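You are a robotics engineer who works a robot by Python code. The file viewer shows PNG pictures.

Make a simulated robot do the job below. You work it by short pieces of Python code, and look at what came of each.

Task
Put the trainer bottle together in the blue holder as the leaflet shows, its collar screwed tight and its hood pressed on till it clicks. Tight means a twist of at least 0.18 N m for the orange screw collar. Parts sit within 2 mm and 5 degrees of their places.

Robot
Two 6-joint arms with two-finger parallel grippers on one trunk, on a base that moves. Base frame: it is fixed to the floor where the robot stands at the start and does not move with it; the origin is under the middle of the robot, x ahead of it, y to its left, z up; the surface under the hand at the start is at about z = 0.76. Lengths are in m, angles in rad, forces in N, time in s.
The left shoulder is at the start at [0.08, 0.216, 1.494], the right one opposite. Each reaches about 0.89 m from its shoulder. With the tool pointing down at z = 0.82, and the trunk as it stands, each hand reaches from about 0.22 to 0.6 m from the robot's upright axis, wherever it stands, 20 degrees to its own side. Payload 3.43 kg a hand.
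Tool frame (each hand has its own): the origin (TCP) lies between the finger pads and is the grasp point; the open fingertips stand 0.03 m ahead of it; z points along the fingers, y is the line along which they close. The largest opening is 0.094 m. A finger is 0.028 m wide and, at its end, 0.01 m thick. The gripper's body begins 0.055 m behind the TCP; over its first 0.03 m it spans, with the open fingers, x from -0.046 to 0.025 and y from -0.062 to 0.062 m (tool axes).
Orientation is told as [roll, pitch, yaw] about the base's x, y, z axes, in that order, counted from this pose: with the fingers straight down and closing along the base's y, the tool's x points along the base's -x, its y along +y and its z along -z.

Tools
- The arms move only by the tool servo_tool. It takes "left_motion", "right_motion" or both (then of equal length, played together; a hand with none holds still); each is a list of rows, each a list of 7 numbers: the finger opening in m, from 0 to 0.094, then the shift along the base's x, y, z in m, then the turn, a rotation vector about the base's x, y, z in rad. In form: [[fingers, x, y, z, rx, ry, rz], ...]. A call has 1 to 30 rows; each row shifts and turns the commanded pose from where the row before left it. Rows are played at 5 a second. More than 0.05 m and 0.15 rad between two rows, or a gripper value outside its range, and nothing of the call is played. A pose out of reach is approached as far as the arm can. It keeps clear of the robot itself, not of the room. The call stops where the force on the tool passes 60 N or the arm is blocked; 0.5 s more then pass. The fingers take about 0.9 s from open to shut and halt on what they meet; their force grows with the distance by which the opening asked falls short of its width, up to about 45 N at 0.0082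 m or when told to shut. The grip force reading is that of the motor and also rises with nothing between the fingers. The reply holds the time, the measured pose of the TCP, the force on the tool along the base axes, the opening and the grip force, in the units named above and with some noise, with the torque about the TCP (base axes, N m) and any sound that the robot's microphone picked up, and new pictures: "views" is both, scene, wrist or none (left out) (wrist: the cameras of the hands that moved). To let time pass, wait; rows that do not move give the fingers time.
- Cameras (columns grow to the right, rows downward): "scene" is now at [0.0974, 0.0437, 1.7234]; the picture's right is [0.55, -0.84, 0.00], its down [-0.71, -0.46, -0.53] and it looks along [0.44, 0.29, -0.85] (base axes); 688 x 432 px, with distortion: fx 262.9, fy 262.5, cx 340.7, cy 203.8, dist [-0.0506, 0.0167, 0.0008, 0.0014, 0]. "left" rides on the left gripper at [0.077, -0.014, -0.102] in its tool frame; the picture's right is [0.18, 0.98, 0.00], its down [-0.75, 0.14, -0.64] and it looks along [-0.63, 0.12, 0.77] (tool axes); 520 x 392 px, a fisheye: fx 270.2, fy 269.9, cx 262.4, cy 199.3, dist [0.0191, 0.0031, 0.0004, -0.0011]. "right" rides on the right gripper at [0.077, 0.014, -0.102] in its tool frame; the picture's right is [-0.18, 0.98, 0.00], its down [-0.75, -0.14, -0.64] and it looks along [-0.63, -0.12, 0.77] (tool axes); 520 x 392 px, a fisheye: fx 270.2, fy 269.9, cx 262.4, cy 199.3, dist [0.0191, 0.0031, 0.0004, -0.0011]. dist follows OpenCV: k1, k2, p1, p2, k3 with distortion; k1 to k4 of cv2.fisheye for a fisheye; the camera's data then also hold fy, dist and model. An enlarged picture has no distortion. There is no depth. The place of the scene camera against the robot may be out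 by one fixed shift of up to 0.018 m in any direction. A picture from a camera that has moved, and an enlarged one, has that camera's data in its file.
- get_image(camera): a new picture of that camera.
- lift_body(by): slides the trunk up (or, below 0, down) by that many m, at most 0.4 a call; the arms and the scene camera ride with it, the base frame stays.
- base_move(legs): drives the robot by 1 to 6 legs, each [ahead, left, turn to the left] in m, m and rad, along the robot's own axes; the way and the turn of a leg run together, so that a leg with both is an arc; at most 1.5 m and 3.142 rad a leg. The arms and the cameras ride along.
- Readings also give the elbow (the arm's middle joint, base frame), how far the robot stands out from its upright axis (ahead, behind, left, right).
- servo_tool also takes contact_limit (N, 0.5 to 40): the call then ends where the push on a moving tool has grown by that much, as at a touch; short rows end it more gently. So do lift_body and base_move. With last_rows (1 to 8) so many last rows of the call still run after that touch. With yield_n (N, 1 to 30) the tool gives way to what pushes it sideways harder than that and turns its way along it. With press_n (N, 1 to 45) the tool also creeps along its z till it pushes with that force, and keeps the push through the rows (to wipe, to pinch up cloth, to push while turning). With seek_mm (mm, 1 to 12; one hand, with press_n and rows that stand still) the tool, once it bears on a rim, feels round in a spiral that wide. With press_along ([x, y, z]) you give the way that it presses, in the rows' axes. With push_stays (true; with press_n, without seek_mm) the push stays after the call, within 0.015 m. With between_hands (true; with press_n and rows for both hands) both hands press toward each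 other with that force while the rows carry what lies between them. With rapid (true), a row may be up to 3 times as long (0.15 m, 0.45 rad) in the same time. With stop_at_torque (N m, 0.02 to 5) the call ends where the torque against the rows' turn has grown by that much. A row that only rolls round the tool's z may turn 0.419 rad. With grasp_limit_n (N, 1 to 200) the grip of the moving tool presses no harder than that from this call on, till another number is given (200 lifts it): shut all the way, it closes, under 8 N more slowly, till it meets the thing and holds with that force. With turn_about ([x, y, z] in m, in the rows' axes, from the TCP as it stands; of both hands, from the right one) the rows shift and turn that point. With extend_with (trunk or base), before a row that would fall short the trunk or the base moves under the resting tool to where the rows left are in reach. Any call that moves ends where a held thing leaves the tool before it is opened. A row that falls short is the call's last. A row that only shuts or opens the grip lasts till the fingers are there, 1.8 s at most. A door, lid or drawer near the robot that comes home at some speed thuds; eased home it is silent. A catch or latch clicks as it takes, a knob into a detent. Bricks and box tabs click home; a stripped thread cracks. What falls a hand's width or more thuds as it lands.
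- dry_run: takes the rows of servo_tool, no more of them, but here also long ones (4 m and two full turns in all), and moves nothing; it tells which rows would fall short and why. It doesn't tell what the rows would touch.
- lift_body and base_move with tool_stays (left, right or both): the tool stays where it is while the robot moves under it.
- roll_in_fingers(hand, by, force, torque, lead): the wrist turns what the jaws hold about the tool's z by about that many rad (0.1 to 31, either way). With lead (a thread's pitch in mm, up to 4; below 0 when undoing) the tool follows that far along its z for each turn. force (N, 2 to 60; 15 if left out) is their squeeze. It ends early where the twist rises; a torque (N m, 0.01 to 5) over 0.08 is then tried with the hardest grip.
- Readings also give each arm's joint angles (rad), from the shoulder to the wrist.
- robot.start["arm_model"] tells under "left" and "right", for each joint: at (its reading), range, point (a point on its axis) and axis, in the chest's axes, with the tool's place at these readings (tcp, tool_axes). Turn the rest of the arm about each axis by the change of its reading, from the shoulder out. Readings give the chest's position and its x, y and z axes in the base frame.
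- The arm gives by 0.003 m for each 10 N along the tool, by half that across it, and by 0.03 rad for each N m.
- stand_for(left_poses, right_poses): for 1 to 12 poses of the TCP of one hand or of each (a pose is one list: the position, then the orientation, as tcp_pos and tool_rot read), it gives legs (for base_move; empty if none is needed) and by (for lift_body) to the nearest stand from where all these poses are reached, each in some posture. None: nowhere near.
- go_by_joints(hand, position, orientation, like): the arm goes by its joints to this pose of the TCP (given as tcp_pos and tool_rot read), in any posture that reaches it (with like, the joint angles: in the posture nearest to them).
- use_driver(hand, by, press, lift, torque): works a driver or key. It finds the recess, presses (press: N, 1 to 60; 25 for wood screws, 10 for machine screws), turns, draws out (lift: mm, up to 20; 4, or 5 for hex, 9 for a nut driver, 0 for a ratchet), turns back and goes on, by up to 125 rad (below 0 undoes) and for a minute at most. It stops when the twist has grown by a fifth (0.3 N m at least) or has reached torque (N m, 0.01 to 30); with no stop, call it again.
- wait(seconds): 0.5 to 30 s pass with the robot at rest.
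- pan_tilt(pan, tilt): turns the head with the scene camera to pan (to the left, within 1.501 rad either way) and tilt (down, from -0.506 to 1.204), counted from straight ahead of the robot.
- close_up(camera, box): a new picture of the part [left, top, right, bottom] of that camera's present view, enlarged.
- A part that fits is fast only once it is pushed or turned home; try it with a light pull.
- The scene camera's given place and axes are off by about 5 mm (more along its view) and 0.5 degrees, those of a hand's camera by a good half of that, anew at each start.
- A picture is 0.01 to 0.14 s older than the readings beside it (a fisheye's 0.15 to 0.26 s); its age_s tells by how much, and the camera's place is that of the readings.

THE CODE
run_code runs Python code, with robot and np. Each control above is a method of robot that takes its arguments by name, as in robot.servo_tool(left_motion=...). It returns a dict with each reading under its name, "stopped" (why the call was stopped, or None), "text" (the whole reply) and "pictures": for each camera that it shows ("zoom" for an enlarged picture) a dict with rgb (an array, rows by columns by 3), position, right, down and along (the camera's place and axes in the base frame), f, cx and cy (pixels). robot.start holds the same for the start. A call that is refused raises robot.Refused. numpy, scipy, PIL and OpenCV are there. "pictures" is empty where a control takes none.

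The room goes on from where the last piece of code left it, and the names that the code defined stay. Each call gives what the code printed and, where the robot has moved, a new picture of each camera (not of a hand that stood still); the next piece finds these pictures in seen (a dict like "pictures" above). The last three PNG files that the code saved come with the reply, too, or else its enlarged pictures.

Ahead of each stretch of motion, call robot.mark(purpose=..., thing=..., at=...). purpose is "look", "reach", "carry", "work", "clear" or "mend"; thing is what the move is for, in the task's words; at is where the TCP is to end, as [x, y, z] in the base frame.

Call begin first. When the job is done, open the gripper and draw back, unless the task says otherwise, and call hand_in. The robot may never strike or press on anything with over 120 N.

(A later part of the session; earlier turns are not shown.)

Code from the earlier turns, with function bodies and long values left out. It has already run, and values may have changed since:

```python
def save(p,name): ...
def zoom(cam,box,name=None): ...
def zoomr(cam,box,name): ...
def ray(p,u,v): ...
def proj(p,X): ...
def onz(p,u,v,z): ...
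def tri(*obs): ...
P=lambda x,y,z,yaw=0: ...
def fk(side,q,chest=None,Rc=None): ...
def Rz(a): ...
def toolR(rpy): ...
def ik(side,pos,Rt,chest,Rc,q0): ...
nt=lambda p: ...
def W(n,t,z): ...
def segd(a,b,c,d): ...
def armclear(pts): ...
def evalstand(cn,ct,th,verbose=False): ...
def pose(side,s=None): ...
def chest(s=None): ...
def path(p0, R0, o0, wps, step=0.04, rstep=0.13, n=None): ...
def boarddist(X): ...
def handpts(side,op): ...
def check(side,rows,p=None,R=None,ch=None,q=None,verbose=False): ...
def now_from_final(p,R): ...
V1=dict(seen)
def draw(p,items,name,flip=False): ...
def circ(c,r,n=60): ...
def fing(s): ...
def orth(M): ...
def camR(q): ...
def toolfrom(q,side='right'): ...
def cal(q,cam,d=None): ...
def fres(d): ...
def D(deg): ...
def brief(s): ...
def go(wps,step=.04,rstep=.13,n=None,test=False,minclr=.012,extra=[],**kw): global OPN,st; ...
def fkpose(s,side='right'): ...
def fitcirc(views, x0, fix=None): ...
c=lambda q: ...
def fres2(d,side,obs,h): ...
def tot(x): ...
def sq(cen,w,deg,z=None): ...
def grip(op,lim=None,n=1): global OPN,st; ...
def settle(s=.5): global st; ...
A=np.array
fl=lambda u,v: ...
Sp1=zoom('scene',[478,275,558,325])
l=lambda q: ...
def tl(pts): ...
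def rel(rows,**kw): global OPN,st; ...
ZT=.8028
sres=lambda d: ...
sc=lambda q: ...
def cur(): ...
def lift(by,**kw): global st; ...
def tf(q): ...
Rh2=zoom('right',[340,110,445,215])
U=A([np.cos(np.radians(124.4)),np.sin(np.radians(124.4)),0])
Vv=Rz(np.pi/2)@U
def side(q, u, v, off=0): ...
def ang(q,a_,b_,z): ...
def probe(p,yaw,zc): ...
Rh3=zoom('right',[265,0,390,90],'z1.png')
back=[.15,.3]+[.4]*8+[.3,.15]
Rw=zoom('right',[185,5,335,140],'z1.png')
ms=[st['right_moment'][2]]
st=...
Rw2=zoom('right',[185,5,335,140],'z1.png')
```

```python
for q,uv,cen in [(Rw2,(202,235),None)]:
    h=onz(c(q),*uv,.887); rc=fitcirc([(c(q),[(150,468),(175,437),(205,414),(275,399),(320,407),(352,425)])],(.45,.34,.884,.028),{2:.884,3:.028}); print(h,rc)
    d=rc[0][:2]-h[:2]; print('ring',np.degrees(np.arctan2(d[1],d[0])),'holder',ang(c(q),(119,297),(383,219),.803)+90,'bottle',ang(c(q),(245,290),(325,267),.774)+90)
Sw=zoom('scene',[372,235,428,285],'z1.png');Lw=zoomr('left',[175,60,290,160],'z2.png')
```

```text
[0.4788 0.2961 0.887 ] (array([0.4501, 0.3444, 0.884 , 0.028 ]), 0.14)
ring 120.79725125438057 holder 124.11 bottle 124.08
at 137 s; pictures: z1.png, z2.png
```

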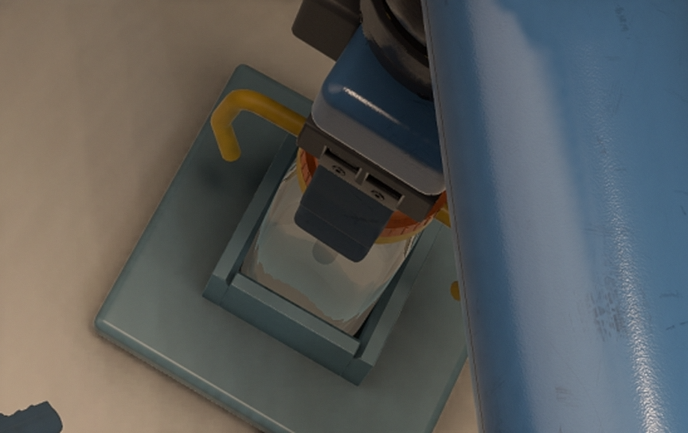

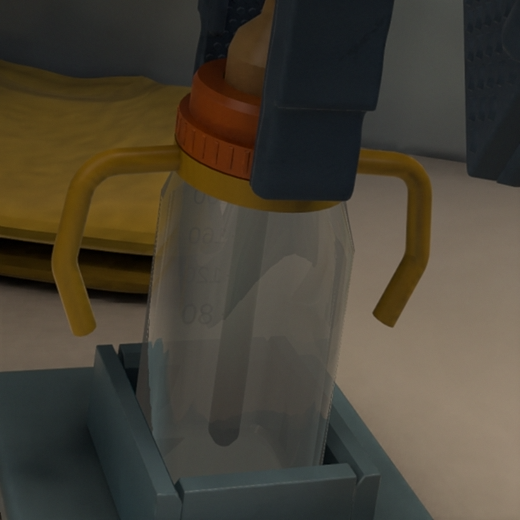

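```python
rel([[0,.0001,-.00015,0,0,0,.0125]]*4+[[0,0,0,0,0,0,0]])
Rw3=zoom('right',[185,5,335,140],'z1.png');Sw=zoom('scene',[372,235,428,285],'z2.png');Lw=zoomr('left',[175,60,290,160],'z3.png')
```

```text
stop: None | tcp [0.4502 0.3454 0.9234] read [0.4504, 0.3446, 0.9234] rpy [ -0.71   0.09 122.15] F [-0.6, -0.2, -0.4] M [0.01, 0.0, 0.02] open 0.0553 grip 25.9 chest 1.486
at 138 s; pictures: scene, z1.png, z2.png, z3.png
```

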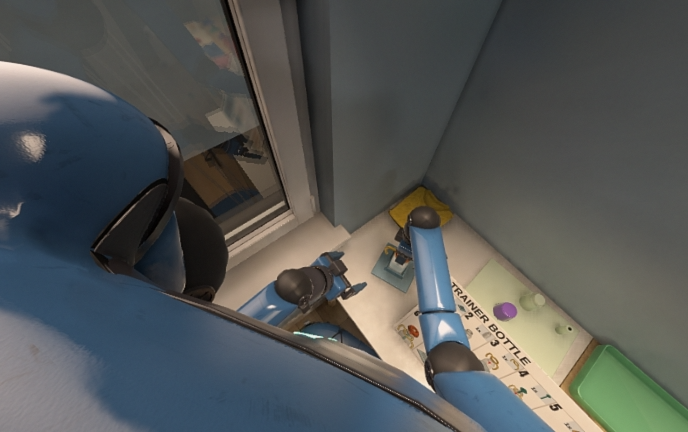

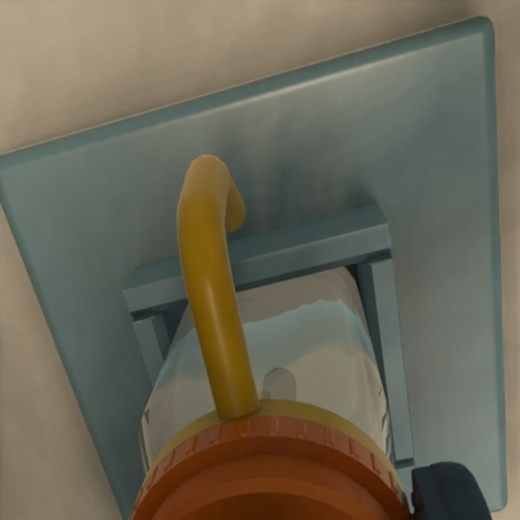

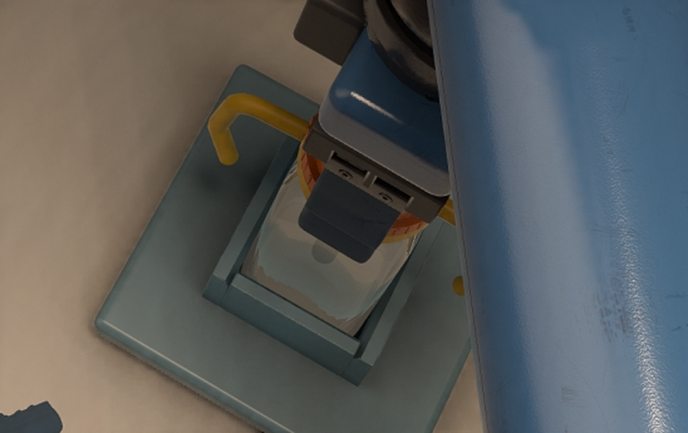

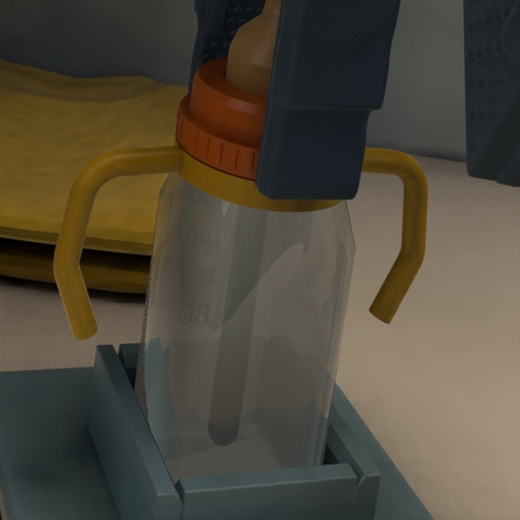

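```python
hd,e=fitcirc([(c(Rh2),[(153,405),(335,267),(418,340),(245,468),(200,325),(270,279)]),(sc(Sp1),[(205,275),(243,237),(324,317),(285,357)]),(c(Rh3),[(97,260),(225,432),(130,130),(130,375),(200,47)])],(.696,.055,.82,.022));print(hd,e)
probe([hd[0],hd[1],.812],112,1.503)
robot.mark(purpose='clear',thing='orange screw collar',at=[.45,.344,.995])
grip(.069)
lift(.017)
robot.mark(purpose='reach',thing='hood',at=[float(hd[0]),float(hd[1]),.812])
go([(A([.4502,.3445,.995]),D(122),.07),(W(.58,.235,1.0),D(120),.074),(W(.675,.12,.975),D(116),.076),(A([hd[0],hd[1]+.012,.91]),D(112),.076),(A([hd[0],hd[1],.868]),D(112),.076)])
settle()
Rh6=zoom('right',[190,55,340,205],'z1.png');Lh6=zoomr('left',[185,95,275,185],'z2.png');Sh6=zoom('scene',[372,235,428,285],'z3.png')
```

```text
[0.6933 0.0553 0.8243 0.0219] 0.57
[np.float64(0.6932708426878996), np.float64(0.05528752104215985), 0.812] 1.503 err 0.0000 q4 0.65 arm 0.027 hand 0.121
stop: None | tcp [0.4501 0.3456 0.9231] read [0.4503, 0.3447, 0.9231] rpy [ -0.67   0.15 122.09] F [-0.5, 0.2, 0.2] M [0.03, 0.0, 0.04] open 0.0695 grip 0.1 chest 1.486
    right_mean force: [0.04, -0.28, 0.21]
stop: None | tcp [0.4506 0.3461 0.94  ] read [0.451, 0.3466, 0.9403] rpy [ -0.65   0.16 122.1 ] F [-1.0, -0.1, -0.5] M [-0.02, -0.03, -0.01] open 0.0695 grip 0.1 chest 1.5033
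17 rows ik 0.0000 arm 0.038 hand 0.036 q4min 1.03 q6min -1.78 [ 0.27  0.34  0.    1.03  0.   -1.37 -1.66] every row is in reach
stop: None | tcp [0.6935 0.055  0.8692] read [0.6934, 0.0554, 0.8692] rpy [  0.26   0.1  112.28] F [-0.2, -0.2, 0.4] M [-0.01, -0.01, -0.01] open 0.0744 grip 0.0 chest 1.5033
stop: None | tcp [0.6933 0.055  0.8692] read [0.6932, 0.0554, 0.8692] rpy [  0.26   0.11 112.27] F [-0.4, -0.5, 0.7] M [0.0, -0.02, 0.0] open 0.0744 grip 0.0 chest 1.5033
    right_mean force: [0.5, -0.47, 0.04]
at 144 s; pictures: scene, right, left, z1.png, z2.png, z3.png
```

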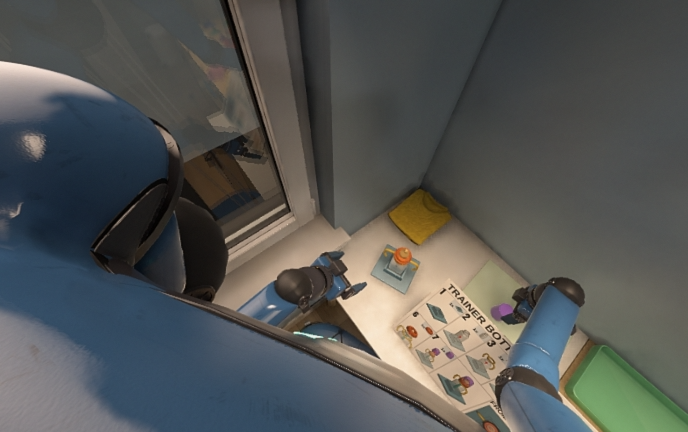

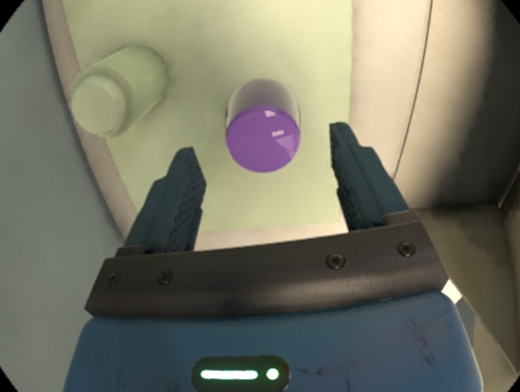

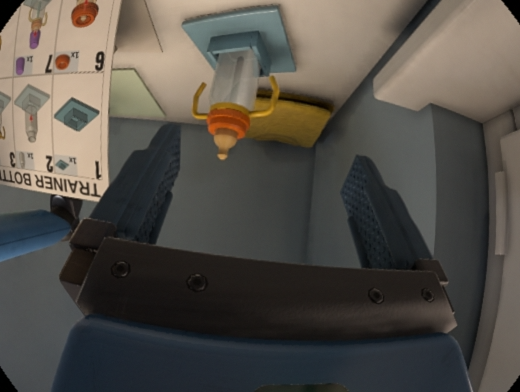

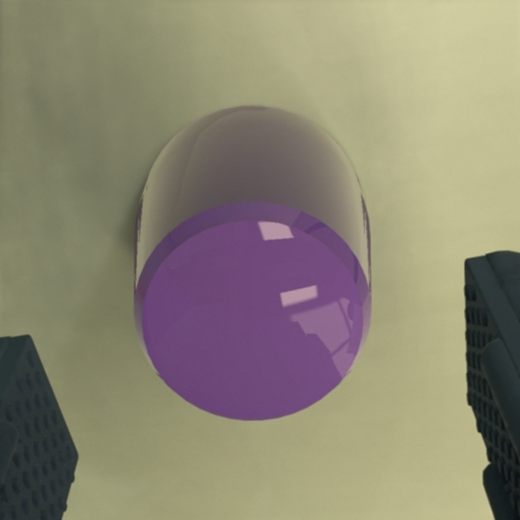

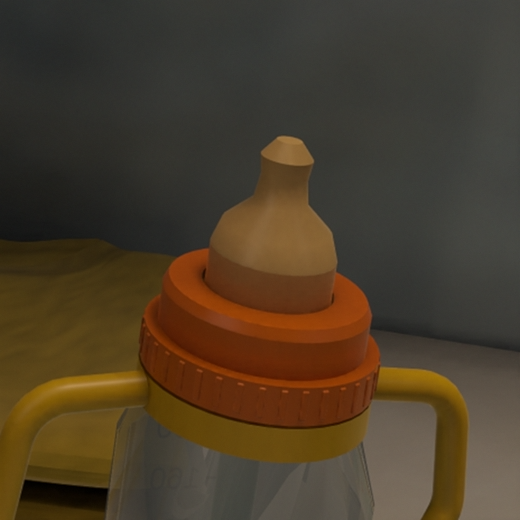

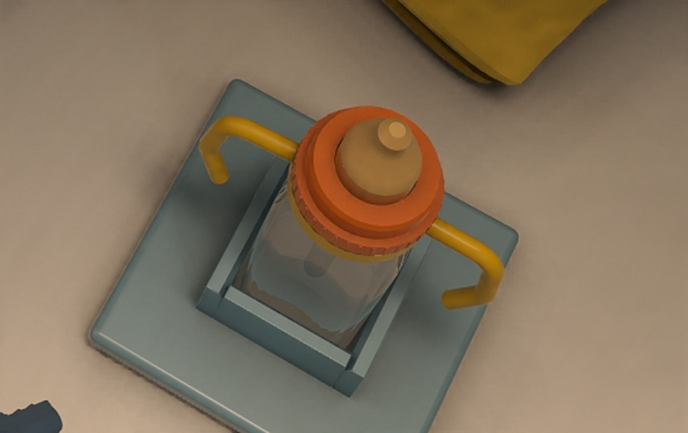

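```python
print('handles',ang(sc(Sh6),(220,175),(451,300),.835),'holder',ang(sc(Sh6),(196,307),(350,395),.774))
top=[(143,318),(255,220),(364,318),(254,420)]
a_,_=fitcirc([(c(Rh6),top)],hd,{2:.823});b_,_=fitcirc([(c(Rh6),[(141,195),(165,147),(205,116),(252,105),(300,115),(340,147),(364,192)])],hd,{2:.7675});print(a_,b_,toolfrom(Rh6)[0])
d=(a_[:2]+b_[:2])/2-toolfrom(Rh6)[0][:2]; print(d); assert np.linalg.norm(d)<.005 and np.linalg.norm(a_[:2]-b_[:2])<.003
p,R=cur()
go([(A([p[0]+d[0],p[1]+d[1],.84]),D(112),.074),(A([p[0]+d[0],p[1]+d[1],.81]),D(112),.074)],step=.014)
grip(0,28); settle()
Rh7=zoom('right',[175,65,355,245],'z1.png')
```

```text
handles 125.16 holder 124.62
[0.6933 0.0553 0.823  0.022 ] [0.6929 0.0565 0.7675 0.0286] [0.6935 0.0546 0.8692]
[-0.0004  0.0012]
6 rows ik 0.0000 arm 0.027 hand 0.115 q4min 0.63 q6min -1.34 [ 0.27  0.46  0.    0.63 -0.   -1.09 -1.66] every row is in reach
stop: None | tcp [0.6918 0.0557 0.809 ] read [0.6929, 0.0559, 0.8084] rpy [ -0.1   -0.24 111.86] F [-0.2, -0.6, 0.2] M [0.0, -0.01, 0.02] open 0.0744 grip 0.1 chest 1.5033
stop: None | tcp [0.6924 0.0552 0.8088] read [0.6929, 0.0554, 0.8083] rpy [ -0.01  -0.27 111.82] F [0.4, 0.4, -0.4] M [0.0, 0.0, 0.01] open 0.0542 grip 26.8 chest 1.5033
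    right_mean force: [-0.01, 0.0, 0.22]
stop: None | tcp [0.6925 0.0555 0.8088] read [0.693, 0.0556, 0.8084] rpy [ -0.02  -0.21 111.83] F [0.7, 0.7, -0.4] M [-0.02, -0.02, 0.01] open 0.0542 grip 26.5 chest 1.5033
    right_mean force: [0.36, 0.31, 0.3]
at 148 s; pictures: scene, right, z1.png
```

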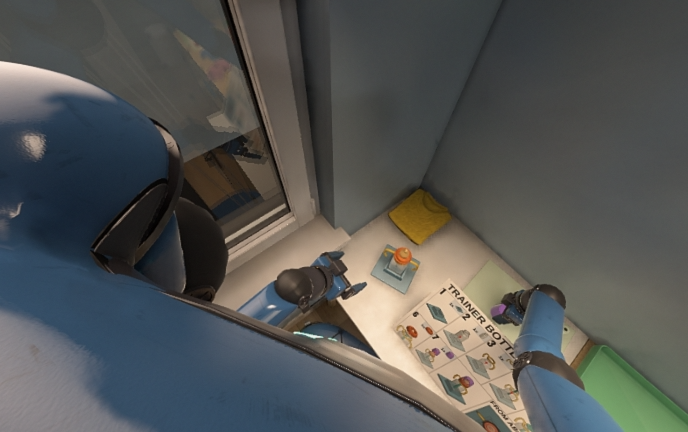

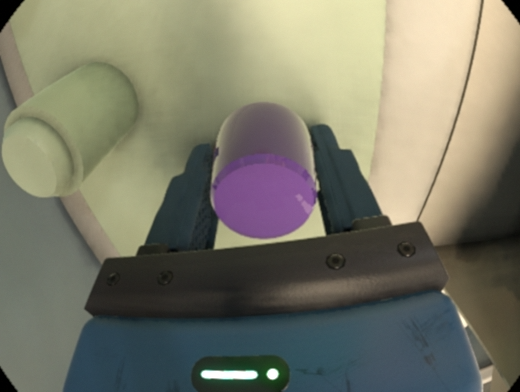

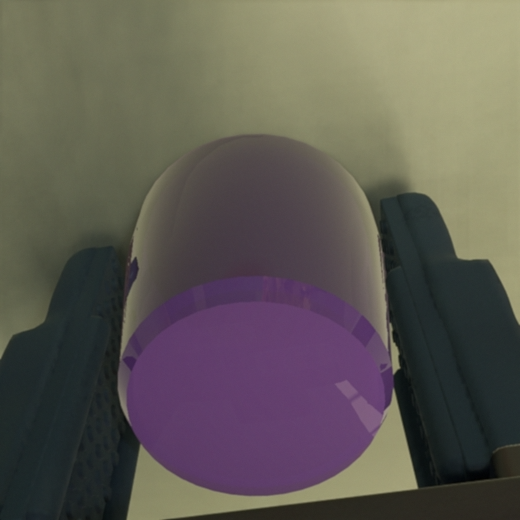

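```python
print(fitcirc([(tf(Rh7),[(126,398),(252,301),(385,398),(258,495)])],(0,0,.014,.022),{3:.022}),fitcirc([(tf(Rh7),[(138,215),(165,170),(205,143),(255,134),(305,143),(345,170),(370,208)])],(0,0,-.04,.0286),{2:-.0412}))
robot.mark(purpose='carry',thing='hood',at=[.4495,.3432,.945])
p,R=cur()
go([(p+[0,.004,.085],D(112),0),(W(.665,.13,.995),D(117),0),(W(.58,.232,1.01),D(122),0),(A([.4495,.3432,1.007]),D(124.4),0),(A([.4495,.3432,.965]),D(124.4),0)])
settle()
Rh8=zoom('right',[175,65,355,245],'z1.png');Lh8=zoomr('left',[185,95,275,185],'z2.png')
```

```text
(array([-0.0005,  0.    ,  0.0134,  0.022 ]), 0.1) (array([-0.0003,  0.    , -0.0412,  0.028 ]), 0.05)
19 rows ik 0.0000 arm 0.027 hand 0.036 q4min 0.79 q6min -1.82 [-0.57  0.31  0.    1.38  0.   -1.69 -1.03] every row is in reach
stop: None | tcp [0.4473 0.3414 0.9647] read [0.4471, 0.3416, 0.9644] rpy [ -0.2   -0.07 124.22] F [-0.4, -0.4, -0.3] M [-0.03, -0.03, -0.01] open 0.0542 grip 27.0 chest 1.5034
stop: None | tcp [0.4476 0.3414 0.9648] read [0.4474, 0.3416, 0.9645] rpy [ -0.18  -0.06 124.22] F [0.0, 0.1, 0.1] M [-0.02, 0.01, -0.02] open 0.0542 grip 26.3 chest 1.5033
    right_mean force: [0.43, -0.27, -0.41]
at 152 s; pictures: scene, right, z1.png, z2.png
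```

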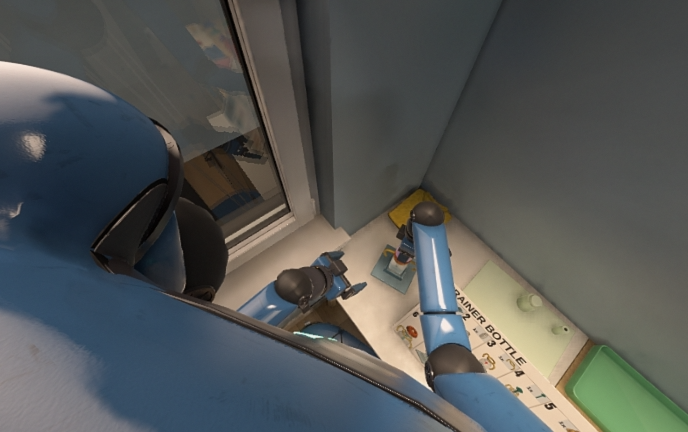

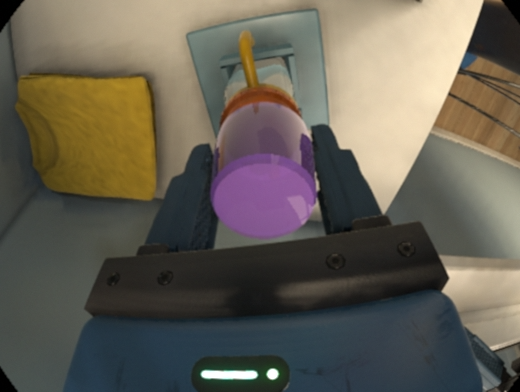

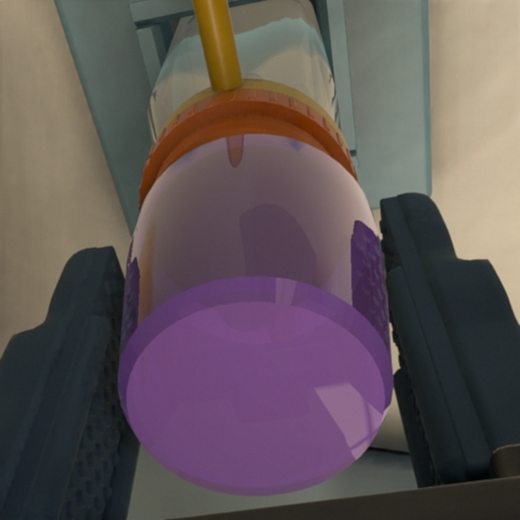

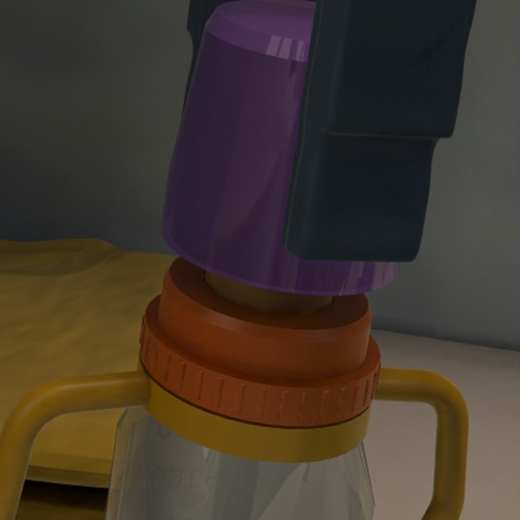

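```python
h=(side(Lh8,162,232)+side(Lh8,397,274))/2;k=(side(Lh8,143,316)+side(Lh8,381,354))/2;print(h,k)
print(fitcirc([(tf(Rh8),[(139,192),(150,155),(178,121),(215,104),(255,100),(300,110),(332,133),(354,170)])],(0,0,-.06,.028),{2:-.0618}))
print(tri((l(Lh6),*fl(289,139)),(sc(Sh6),397,129)))
```

```text
[-0.0013  0.9201] [-0.      0.8993]
(array([-0.0011, -0.0013, -0.0618,  0.0281]), 0.15)
(array([0.4496, 0.3431, 0.9481]), [0.0002, 0.0002])
at 152 s; pictures: none, as the robot has not moved
```

```python
d=.0002*U-.0016*Vv
rel([[0,d[0]/2,d[1]/2,-.002,0,0,0]]*2+[[0,0,0,-.002,0,0,0]]*10,contact_limit=5)
settle()
Lh9=zoomr('left',[185,95,275,185],'z2.png')
```

```text
stop: stopped in row 9 (right hand): the force on the tool changed by as much as was asked; the commanded pose now lies on the row's line, as far along as the tool got | tcp [0.4511 0.3456 0.9538] read [0.451, 0.3457, 0.9539] rpy [ -0.15  -0.11 124.24] F [-0.7, -0.6, -0.7] M [-0.01, 0.01, -0.02] open 0.0542 grip 26.4 chest 1.5033
    stopped in row 9 (right hand): the force on the tool changed by as much as was asked; the commanded pose now lies on the row's line, as far along as the tool got
stop: None | tcp [0.4509 0.3454 0.9539] read [0.4508, 0.3455, 0.954] rpy [ -0.15  -0.11 124.24] F [-0.6, -0.6, -0.1] M [0.0, 0.0, 0.01] open 0.0542 grip 26.1 chest 1.5033
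    right_mean force: [-0.08, -0.39, -0.04]
at 155 s; pictures: scene, right, z2.png
```

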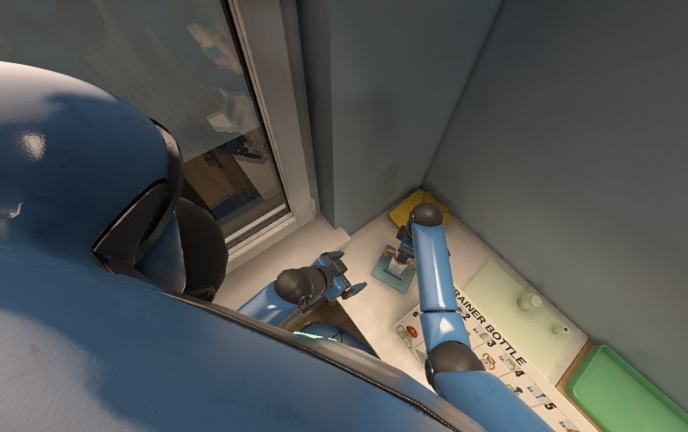

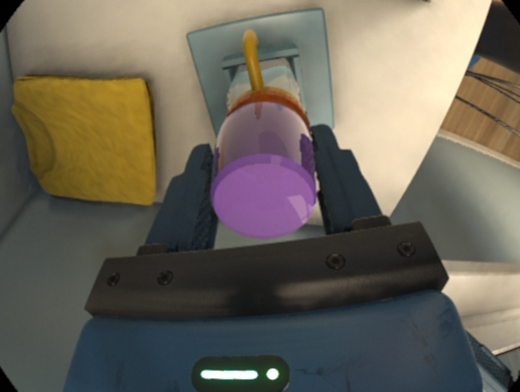

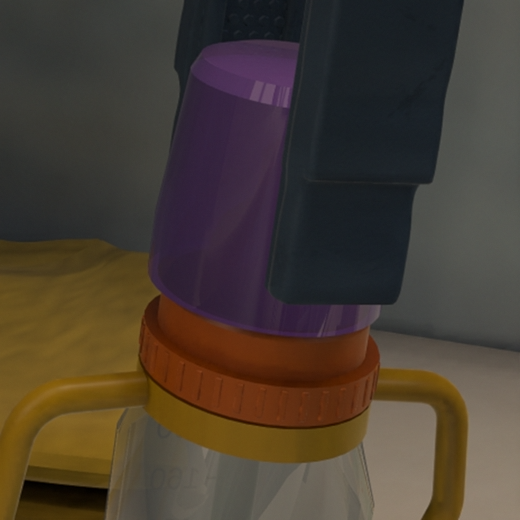

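```python
Rh9=zoom('right',[205,75,325,165],'z1.png')
h=(side(Lh9,148,270)+side(Lh9,381,312))/2;k=(side(Lh9,143,316)+side(Lh9,381,354))/2;print(h,k)
Sh9=zoom('scene',[378,232,428,280],'z2.png')
print(st['right_joint angles'],fkpose(st)[0])
```

```text
[0.001  0.9106] [-0.0001  0.8994]
[-0.565, 0.311, 0.0, 1.344, 0.0, -1.653, -1.033] [0.4518 0.3443 0.9546]
at 155 s; pictures: z1.png, z2.png
```

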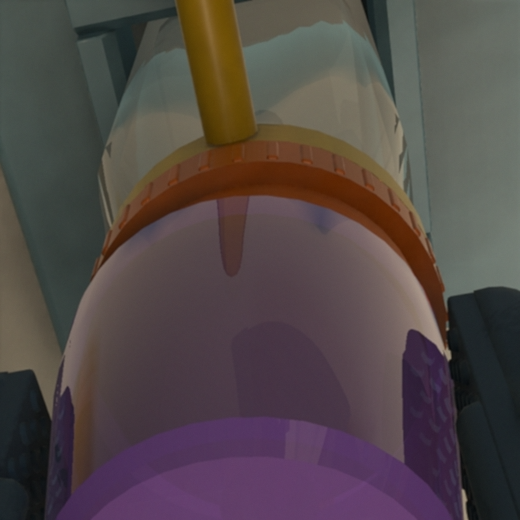

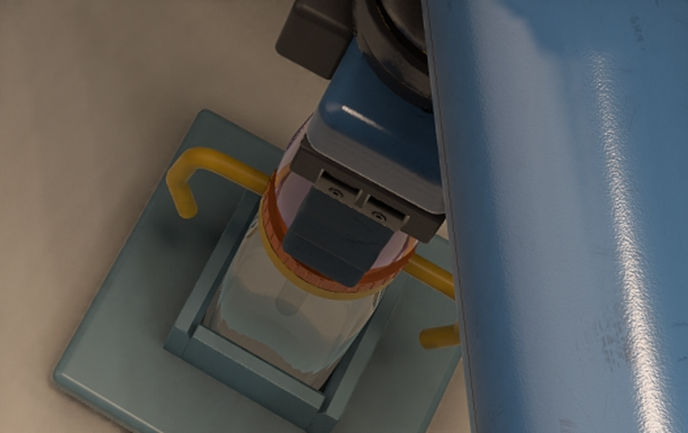

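```python
print(fitcirc([(tf(Rh9),[(95,270),(130,218),(172,185),(220,165),(275,161),(337,173),(385,200),(420,240),(443,292)])],(0,0,-.06,.028),{2:-.051}))
print(fitcirc([(tf(Rh9),[(65,350),(85,292),(125,240),(190,205),(255,195),(325,206),(385,242),(425,295),(445,350)])],(0,0,-.06,.028),{2:-.0412}))
```

```text
(array([-0.0012,  0.0021, -0.051 ,  0.0281]), 0.07)
(array([-0.    ,  0.0001, -0.0412,  0.0283]), 0.15)
at 155 s; pictures: none, as the robot has not moved
```

```python
robot.mark(purpose='work',thing='hood',at=[.4497,.344,.9445])
d=-.0005*U+.0017*Vv
rel([[0,d[0]/2,d[1]/2,-.0005,0,0,0]]*2+[[0,0,0,-.001,0,0,0]]+[[0,0,0,0,0,0,0]]*2)
Rh10=zoom('right',[205,75,325,165],'z1.png');Lh10=zoomr('left',[185,95,275,185],'z2.png')
```

```text
stop: None | tcp [0.4495 0.3434 0.9509] read [0.4501, 0.3432, 0.9509] rpy [ -0.13  -0.13 124.22] F [1.2, 0.5, -0.2] M [-0.01, -0.02, -0.02] open 0.0542 grip 25.6 chest 1.5033
    right_mean force: [0.01, 0.18, -0.32]
at 156 s; pictures: scene, z1.png, z2.png
```

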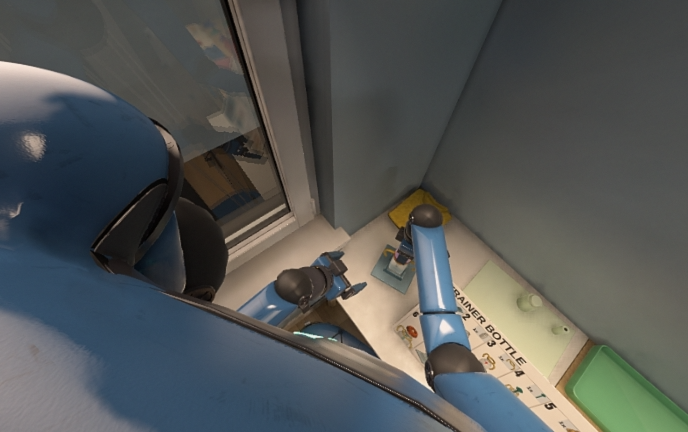

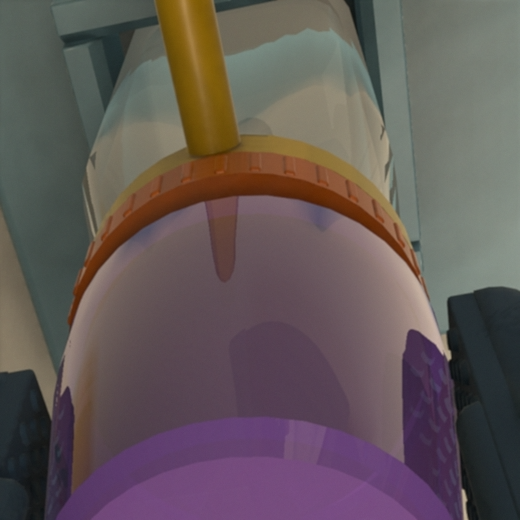

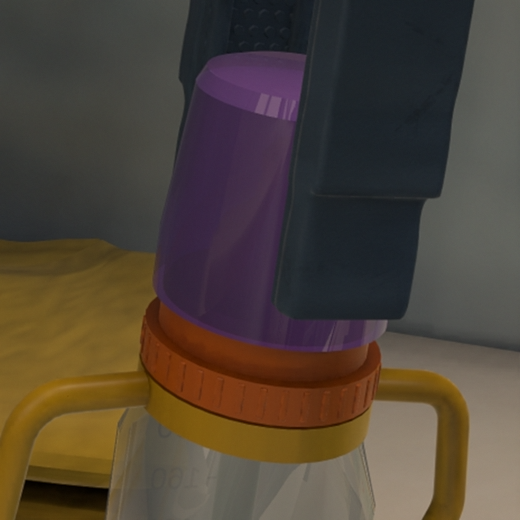

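```python
rel([[0,0,0,-.0013,0,0,0]]*10,contact_limit=28)
Lh11=zoomr('left',[185,95,275,185],'z2.png');Rh11=zoom('right',[175,65,355,245],'z1.png')
```

```text
stop: None | tcp [0.4494 0.3432 0.9431] read [0.4492, 0.3437, 0.9437] rpy [ -0.26  -0.14 124.22] F [1.7, -0.5, 10.8] M [-0.1, 0.04, 0.03] open 0.0542 grip 26.7 chest 1.5029
    heard: snap
at 158 s; pictures: scene, right, z2.png, z1.png
```

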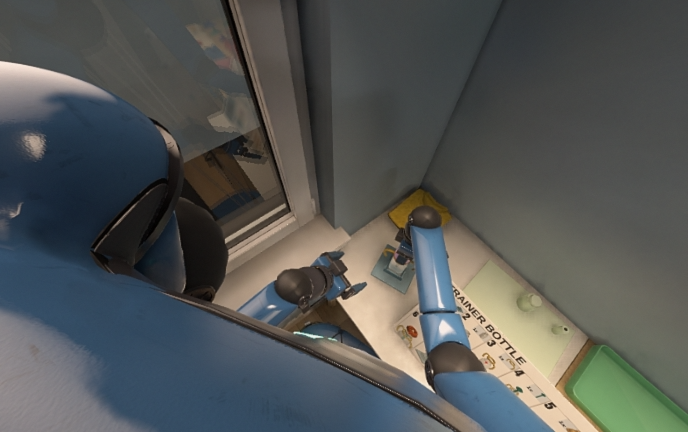

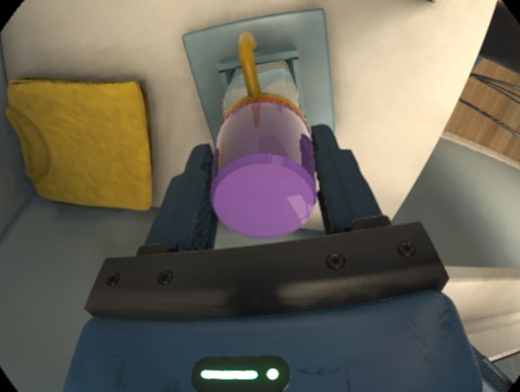

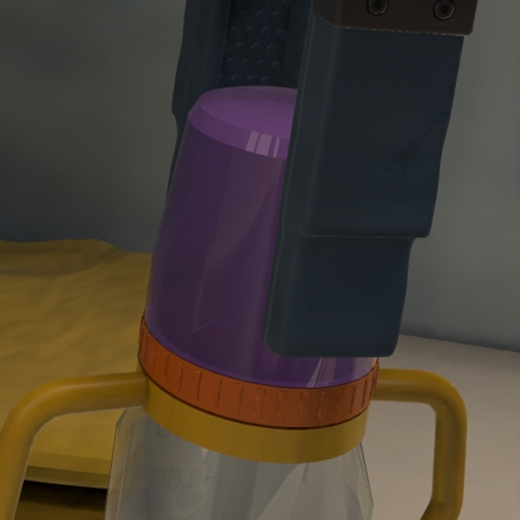

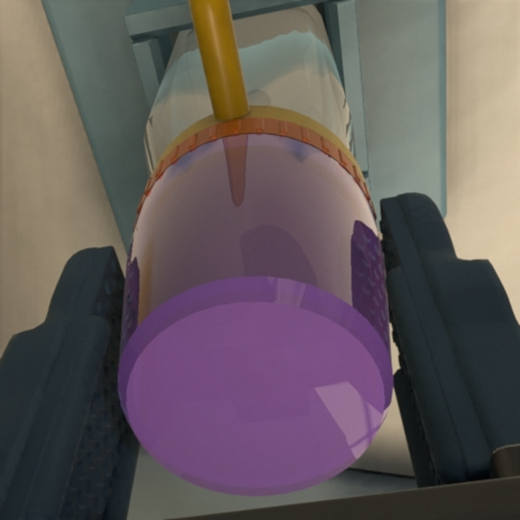

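```python
robot.mark(purpose='work',thing='hood',at=[.4494,.3432,.947])
rel([[0,0,0,.002,0,0,0]]*4+[[0,0,0,0,0,0,0]]*2)
Lh12=zoomr('left',[185,95,275,185],'z2.png')
```

```text
stop: None | tcp [0.4492 0.3431 0.9466] read [0.45, 0.3437, 0.946] rpy [ -0.13  -0.09 124.22] F [0.3, 0.6, -0.8] M [0.01, 0.0, -0.02] open 0.0542 grip 25.8 chest 1.5021
    right_mean force: [0.13, 0.06, -1.0]
at 160 s; pictures: scene, right, z2.png
```

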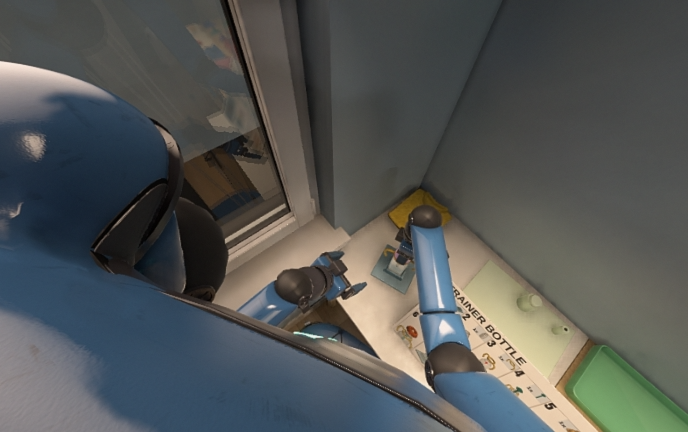

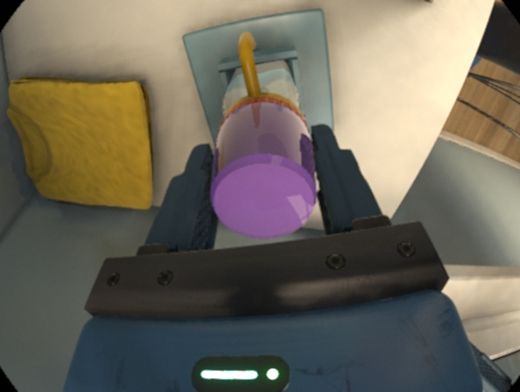

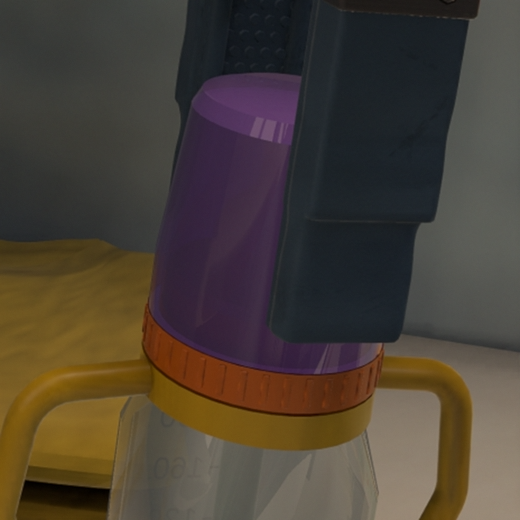

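```python
robot.mark(purpose='work',thing='hood',at=[.4494,.3432,.9435])
rel([[0,0,0,-.001,0,0,0]]*7,contact_limit=3)
assert st['right_tcp_pos'][2]<.9455
robot.mark(purpose='clear',thing='hood',at=[float(x) for x in W(.66,.17,1.06)])
grip(.076)
p,R=cur()
go([(A([p[0],p[1],1.012]),D(124.2),.085),(W(.57,.225,1.05),D(124.2),.094),(W(.66,.17,1.06),D(124.2),.094)],step=.035)
settle()
Lf=zoomr('left',[175,10,305,175],'z1.png');Sf=zoom('scene',[368,232,430,292],'z2.png');Lf2=zoomr('left',[185,95,275,185],'z3.png')
```

```text
stop: stopped in row 7 (right hand): the force on the tool changed by as much as was asked; the commanded pose now lies on the row's line, as far along as the tool got | tcp [0.45   0.3434 0.9432] read [0.4502, 0.344, 0.9435] rpy [ -0.17  -0.07 124.23] F [0.6, 0.3, 1.0] M [-0.02, 0.0, 0.0] open 0.0542 grip 26.6 chest 1.5021
    stopped in row 7 (right hand): the force on the tool changed by as much as was asked; the commanded pose now lies on the row's line, as far along as the tool got
stop: None | tcp [0.45   0.3422 0.9434] read [0.4502, 0.3424, 0.9429] rpy [ -0.14  -0.09 124.23] F [-0.3, 0.6, 0.2] M [-0.01, -0.02, -0.02] open 0.0764 grip 0.2 chest 1.5021
    right_mean force: [0.04, 0.29, 0.41]
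9 rows ik 0.0000 arm 0.109 hand 0.034 q4min 1.35 q6min -1.90 [-0.28  0.52  0.    1.35  0.   -1.87 -1.32] every row is in reach
stop: None | tcp [0.6014 0.3189 1.0591] read [0.6019, 0.3185, 1.0587] rpy [ -0.26   0.16 124.28] F [-0.1, 0.3, -0.1] M [0.0, -0.01, 0.02] open 0.0941 grip 0.1 chest 1.5021
stop: None | tcp [0.6013 0.3191 1.0588] read [0.6018, 0.3186, 1.0585] rpy [ -0.27   0.17 124.27] F [-1.1, 0.8, 0.3] M [0.01, 0.0, 0.01] open 0.0941 grip 0.0 chest 1.5021
    right_mean force: [-0.24, 0.12, 0.18]
at 165 s; pictures: scene, right, z1.png, z2.png, z3.png
```

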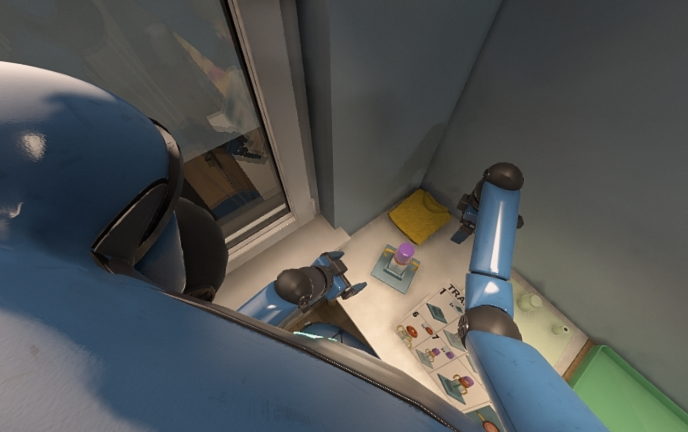

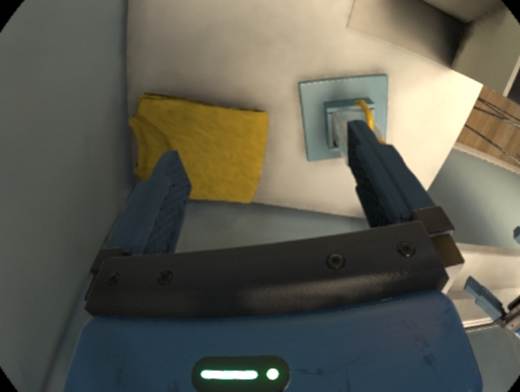

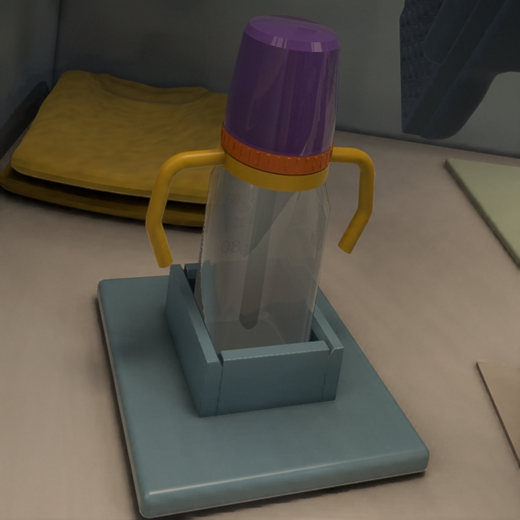

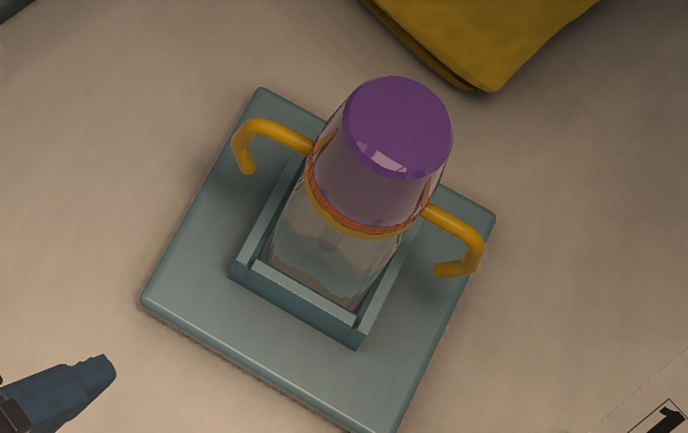

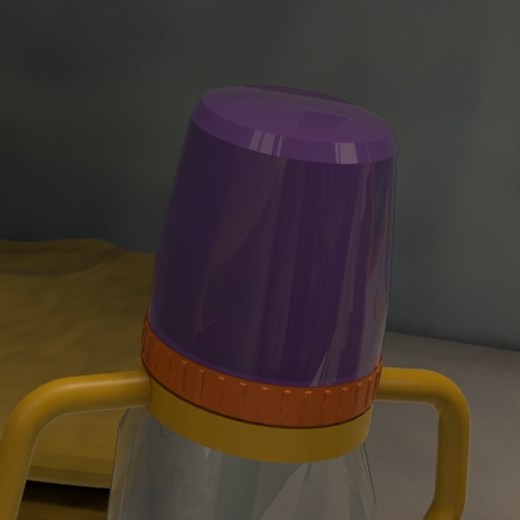

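```python
print('handles',ang(sc(Sf),(249,167),(440,270),.835),'holder',ang(sc(Sf),(228,277),(357,350),.774))
ht=tri((sc(Sf),399,123),(l(Lf2),*fl(296,114)));print('hood top',ht)
q=A([onz(l(Lf),*fl(*uv),ZT) for uv in [(170,265),(344,347)]]);print('pocket (left cam)',q.mean(0))
e=A([onz(sc(Sf),*uv,ZT) for uv in [(235,260),(368,335)]]);print('pocket (scene)',e.mean(0)+Rz(np.pi/2)@(e[1]-e[0])/2)
print('leaflet corner',nt(tri((robot.get_image(camera='left')['pictures']['left'],108,199),(V1['scene'],449,278))[0]))
```

```text
handles 125.24 holder 124.88
hood top (array([0.4503, 0.3426, 0.9542]), [0.0003, 0.0003])
pocket (left cam) [0.4477 0.3415 0.8028]
pocket (scene) [0.4493 0.343  0.8028]
leaflet corner [0.5119 0.0943 1.0236]
at 165 s; pictures: none, as the robot has not moved
```

Request:
hand_in()

```text
Handed in.
```

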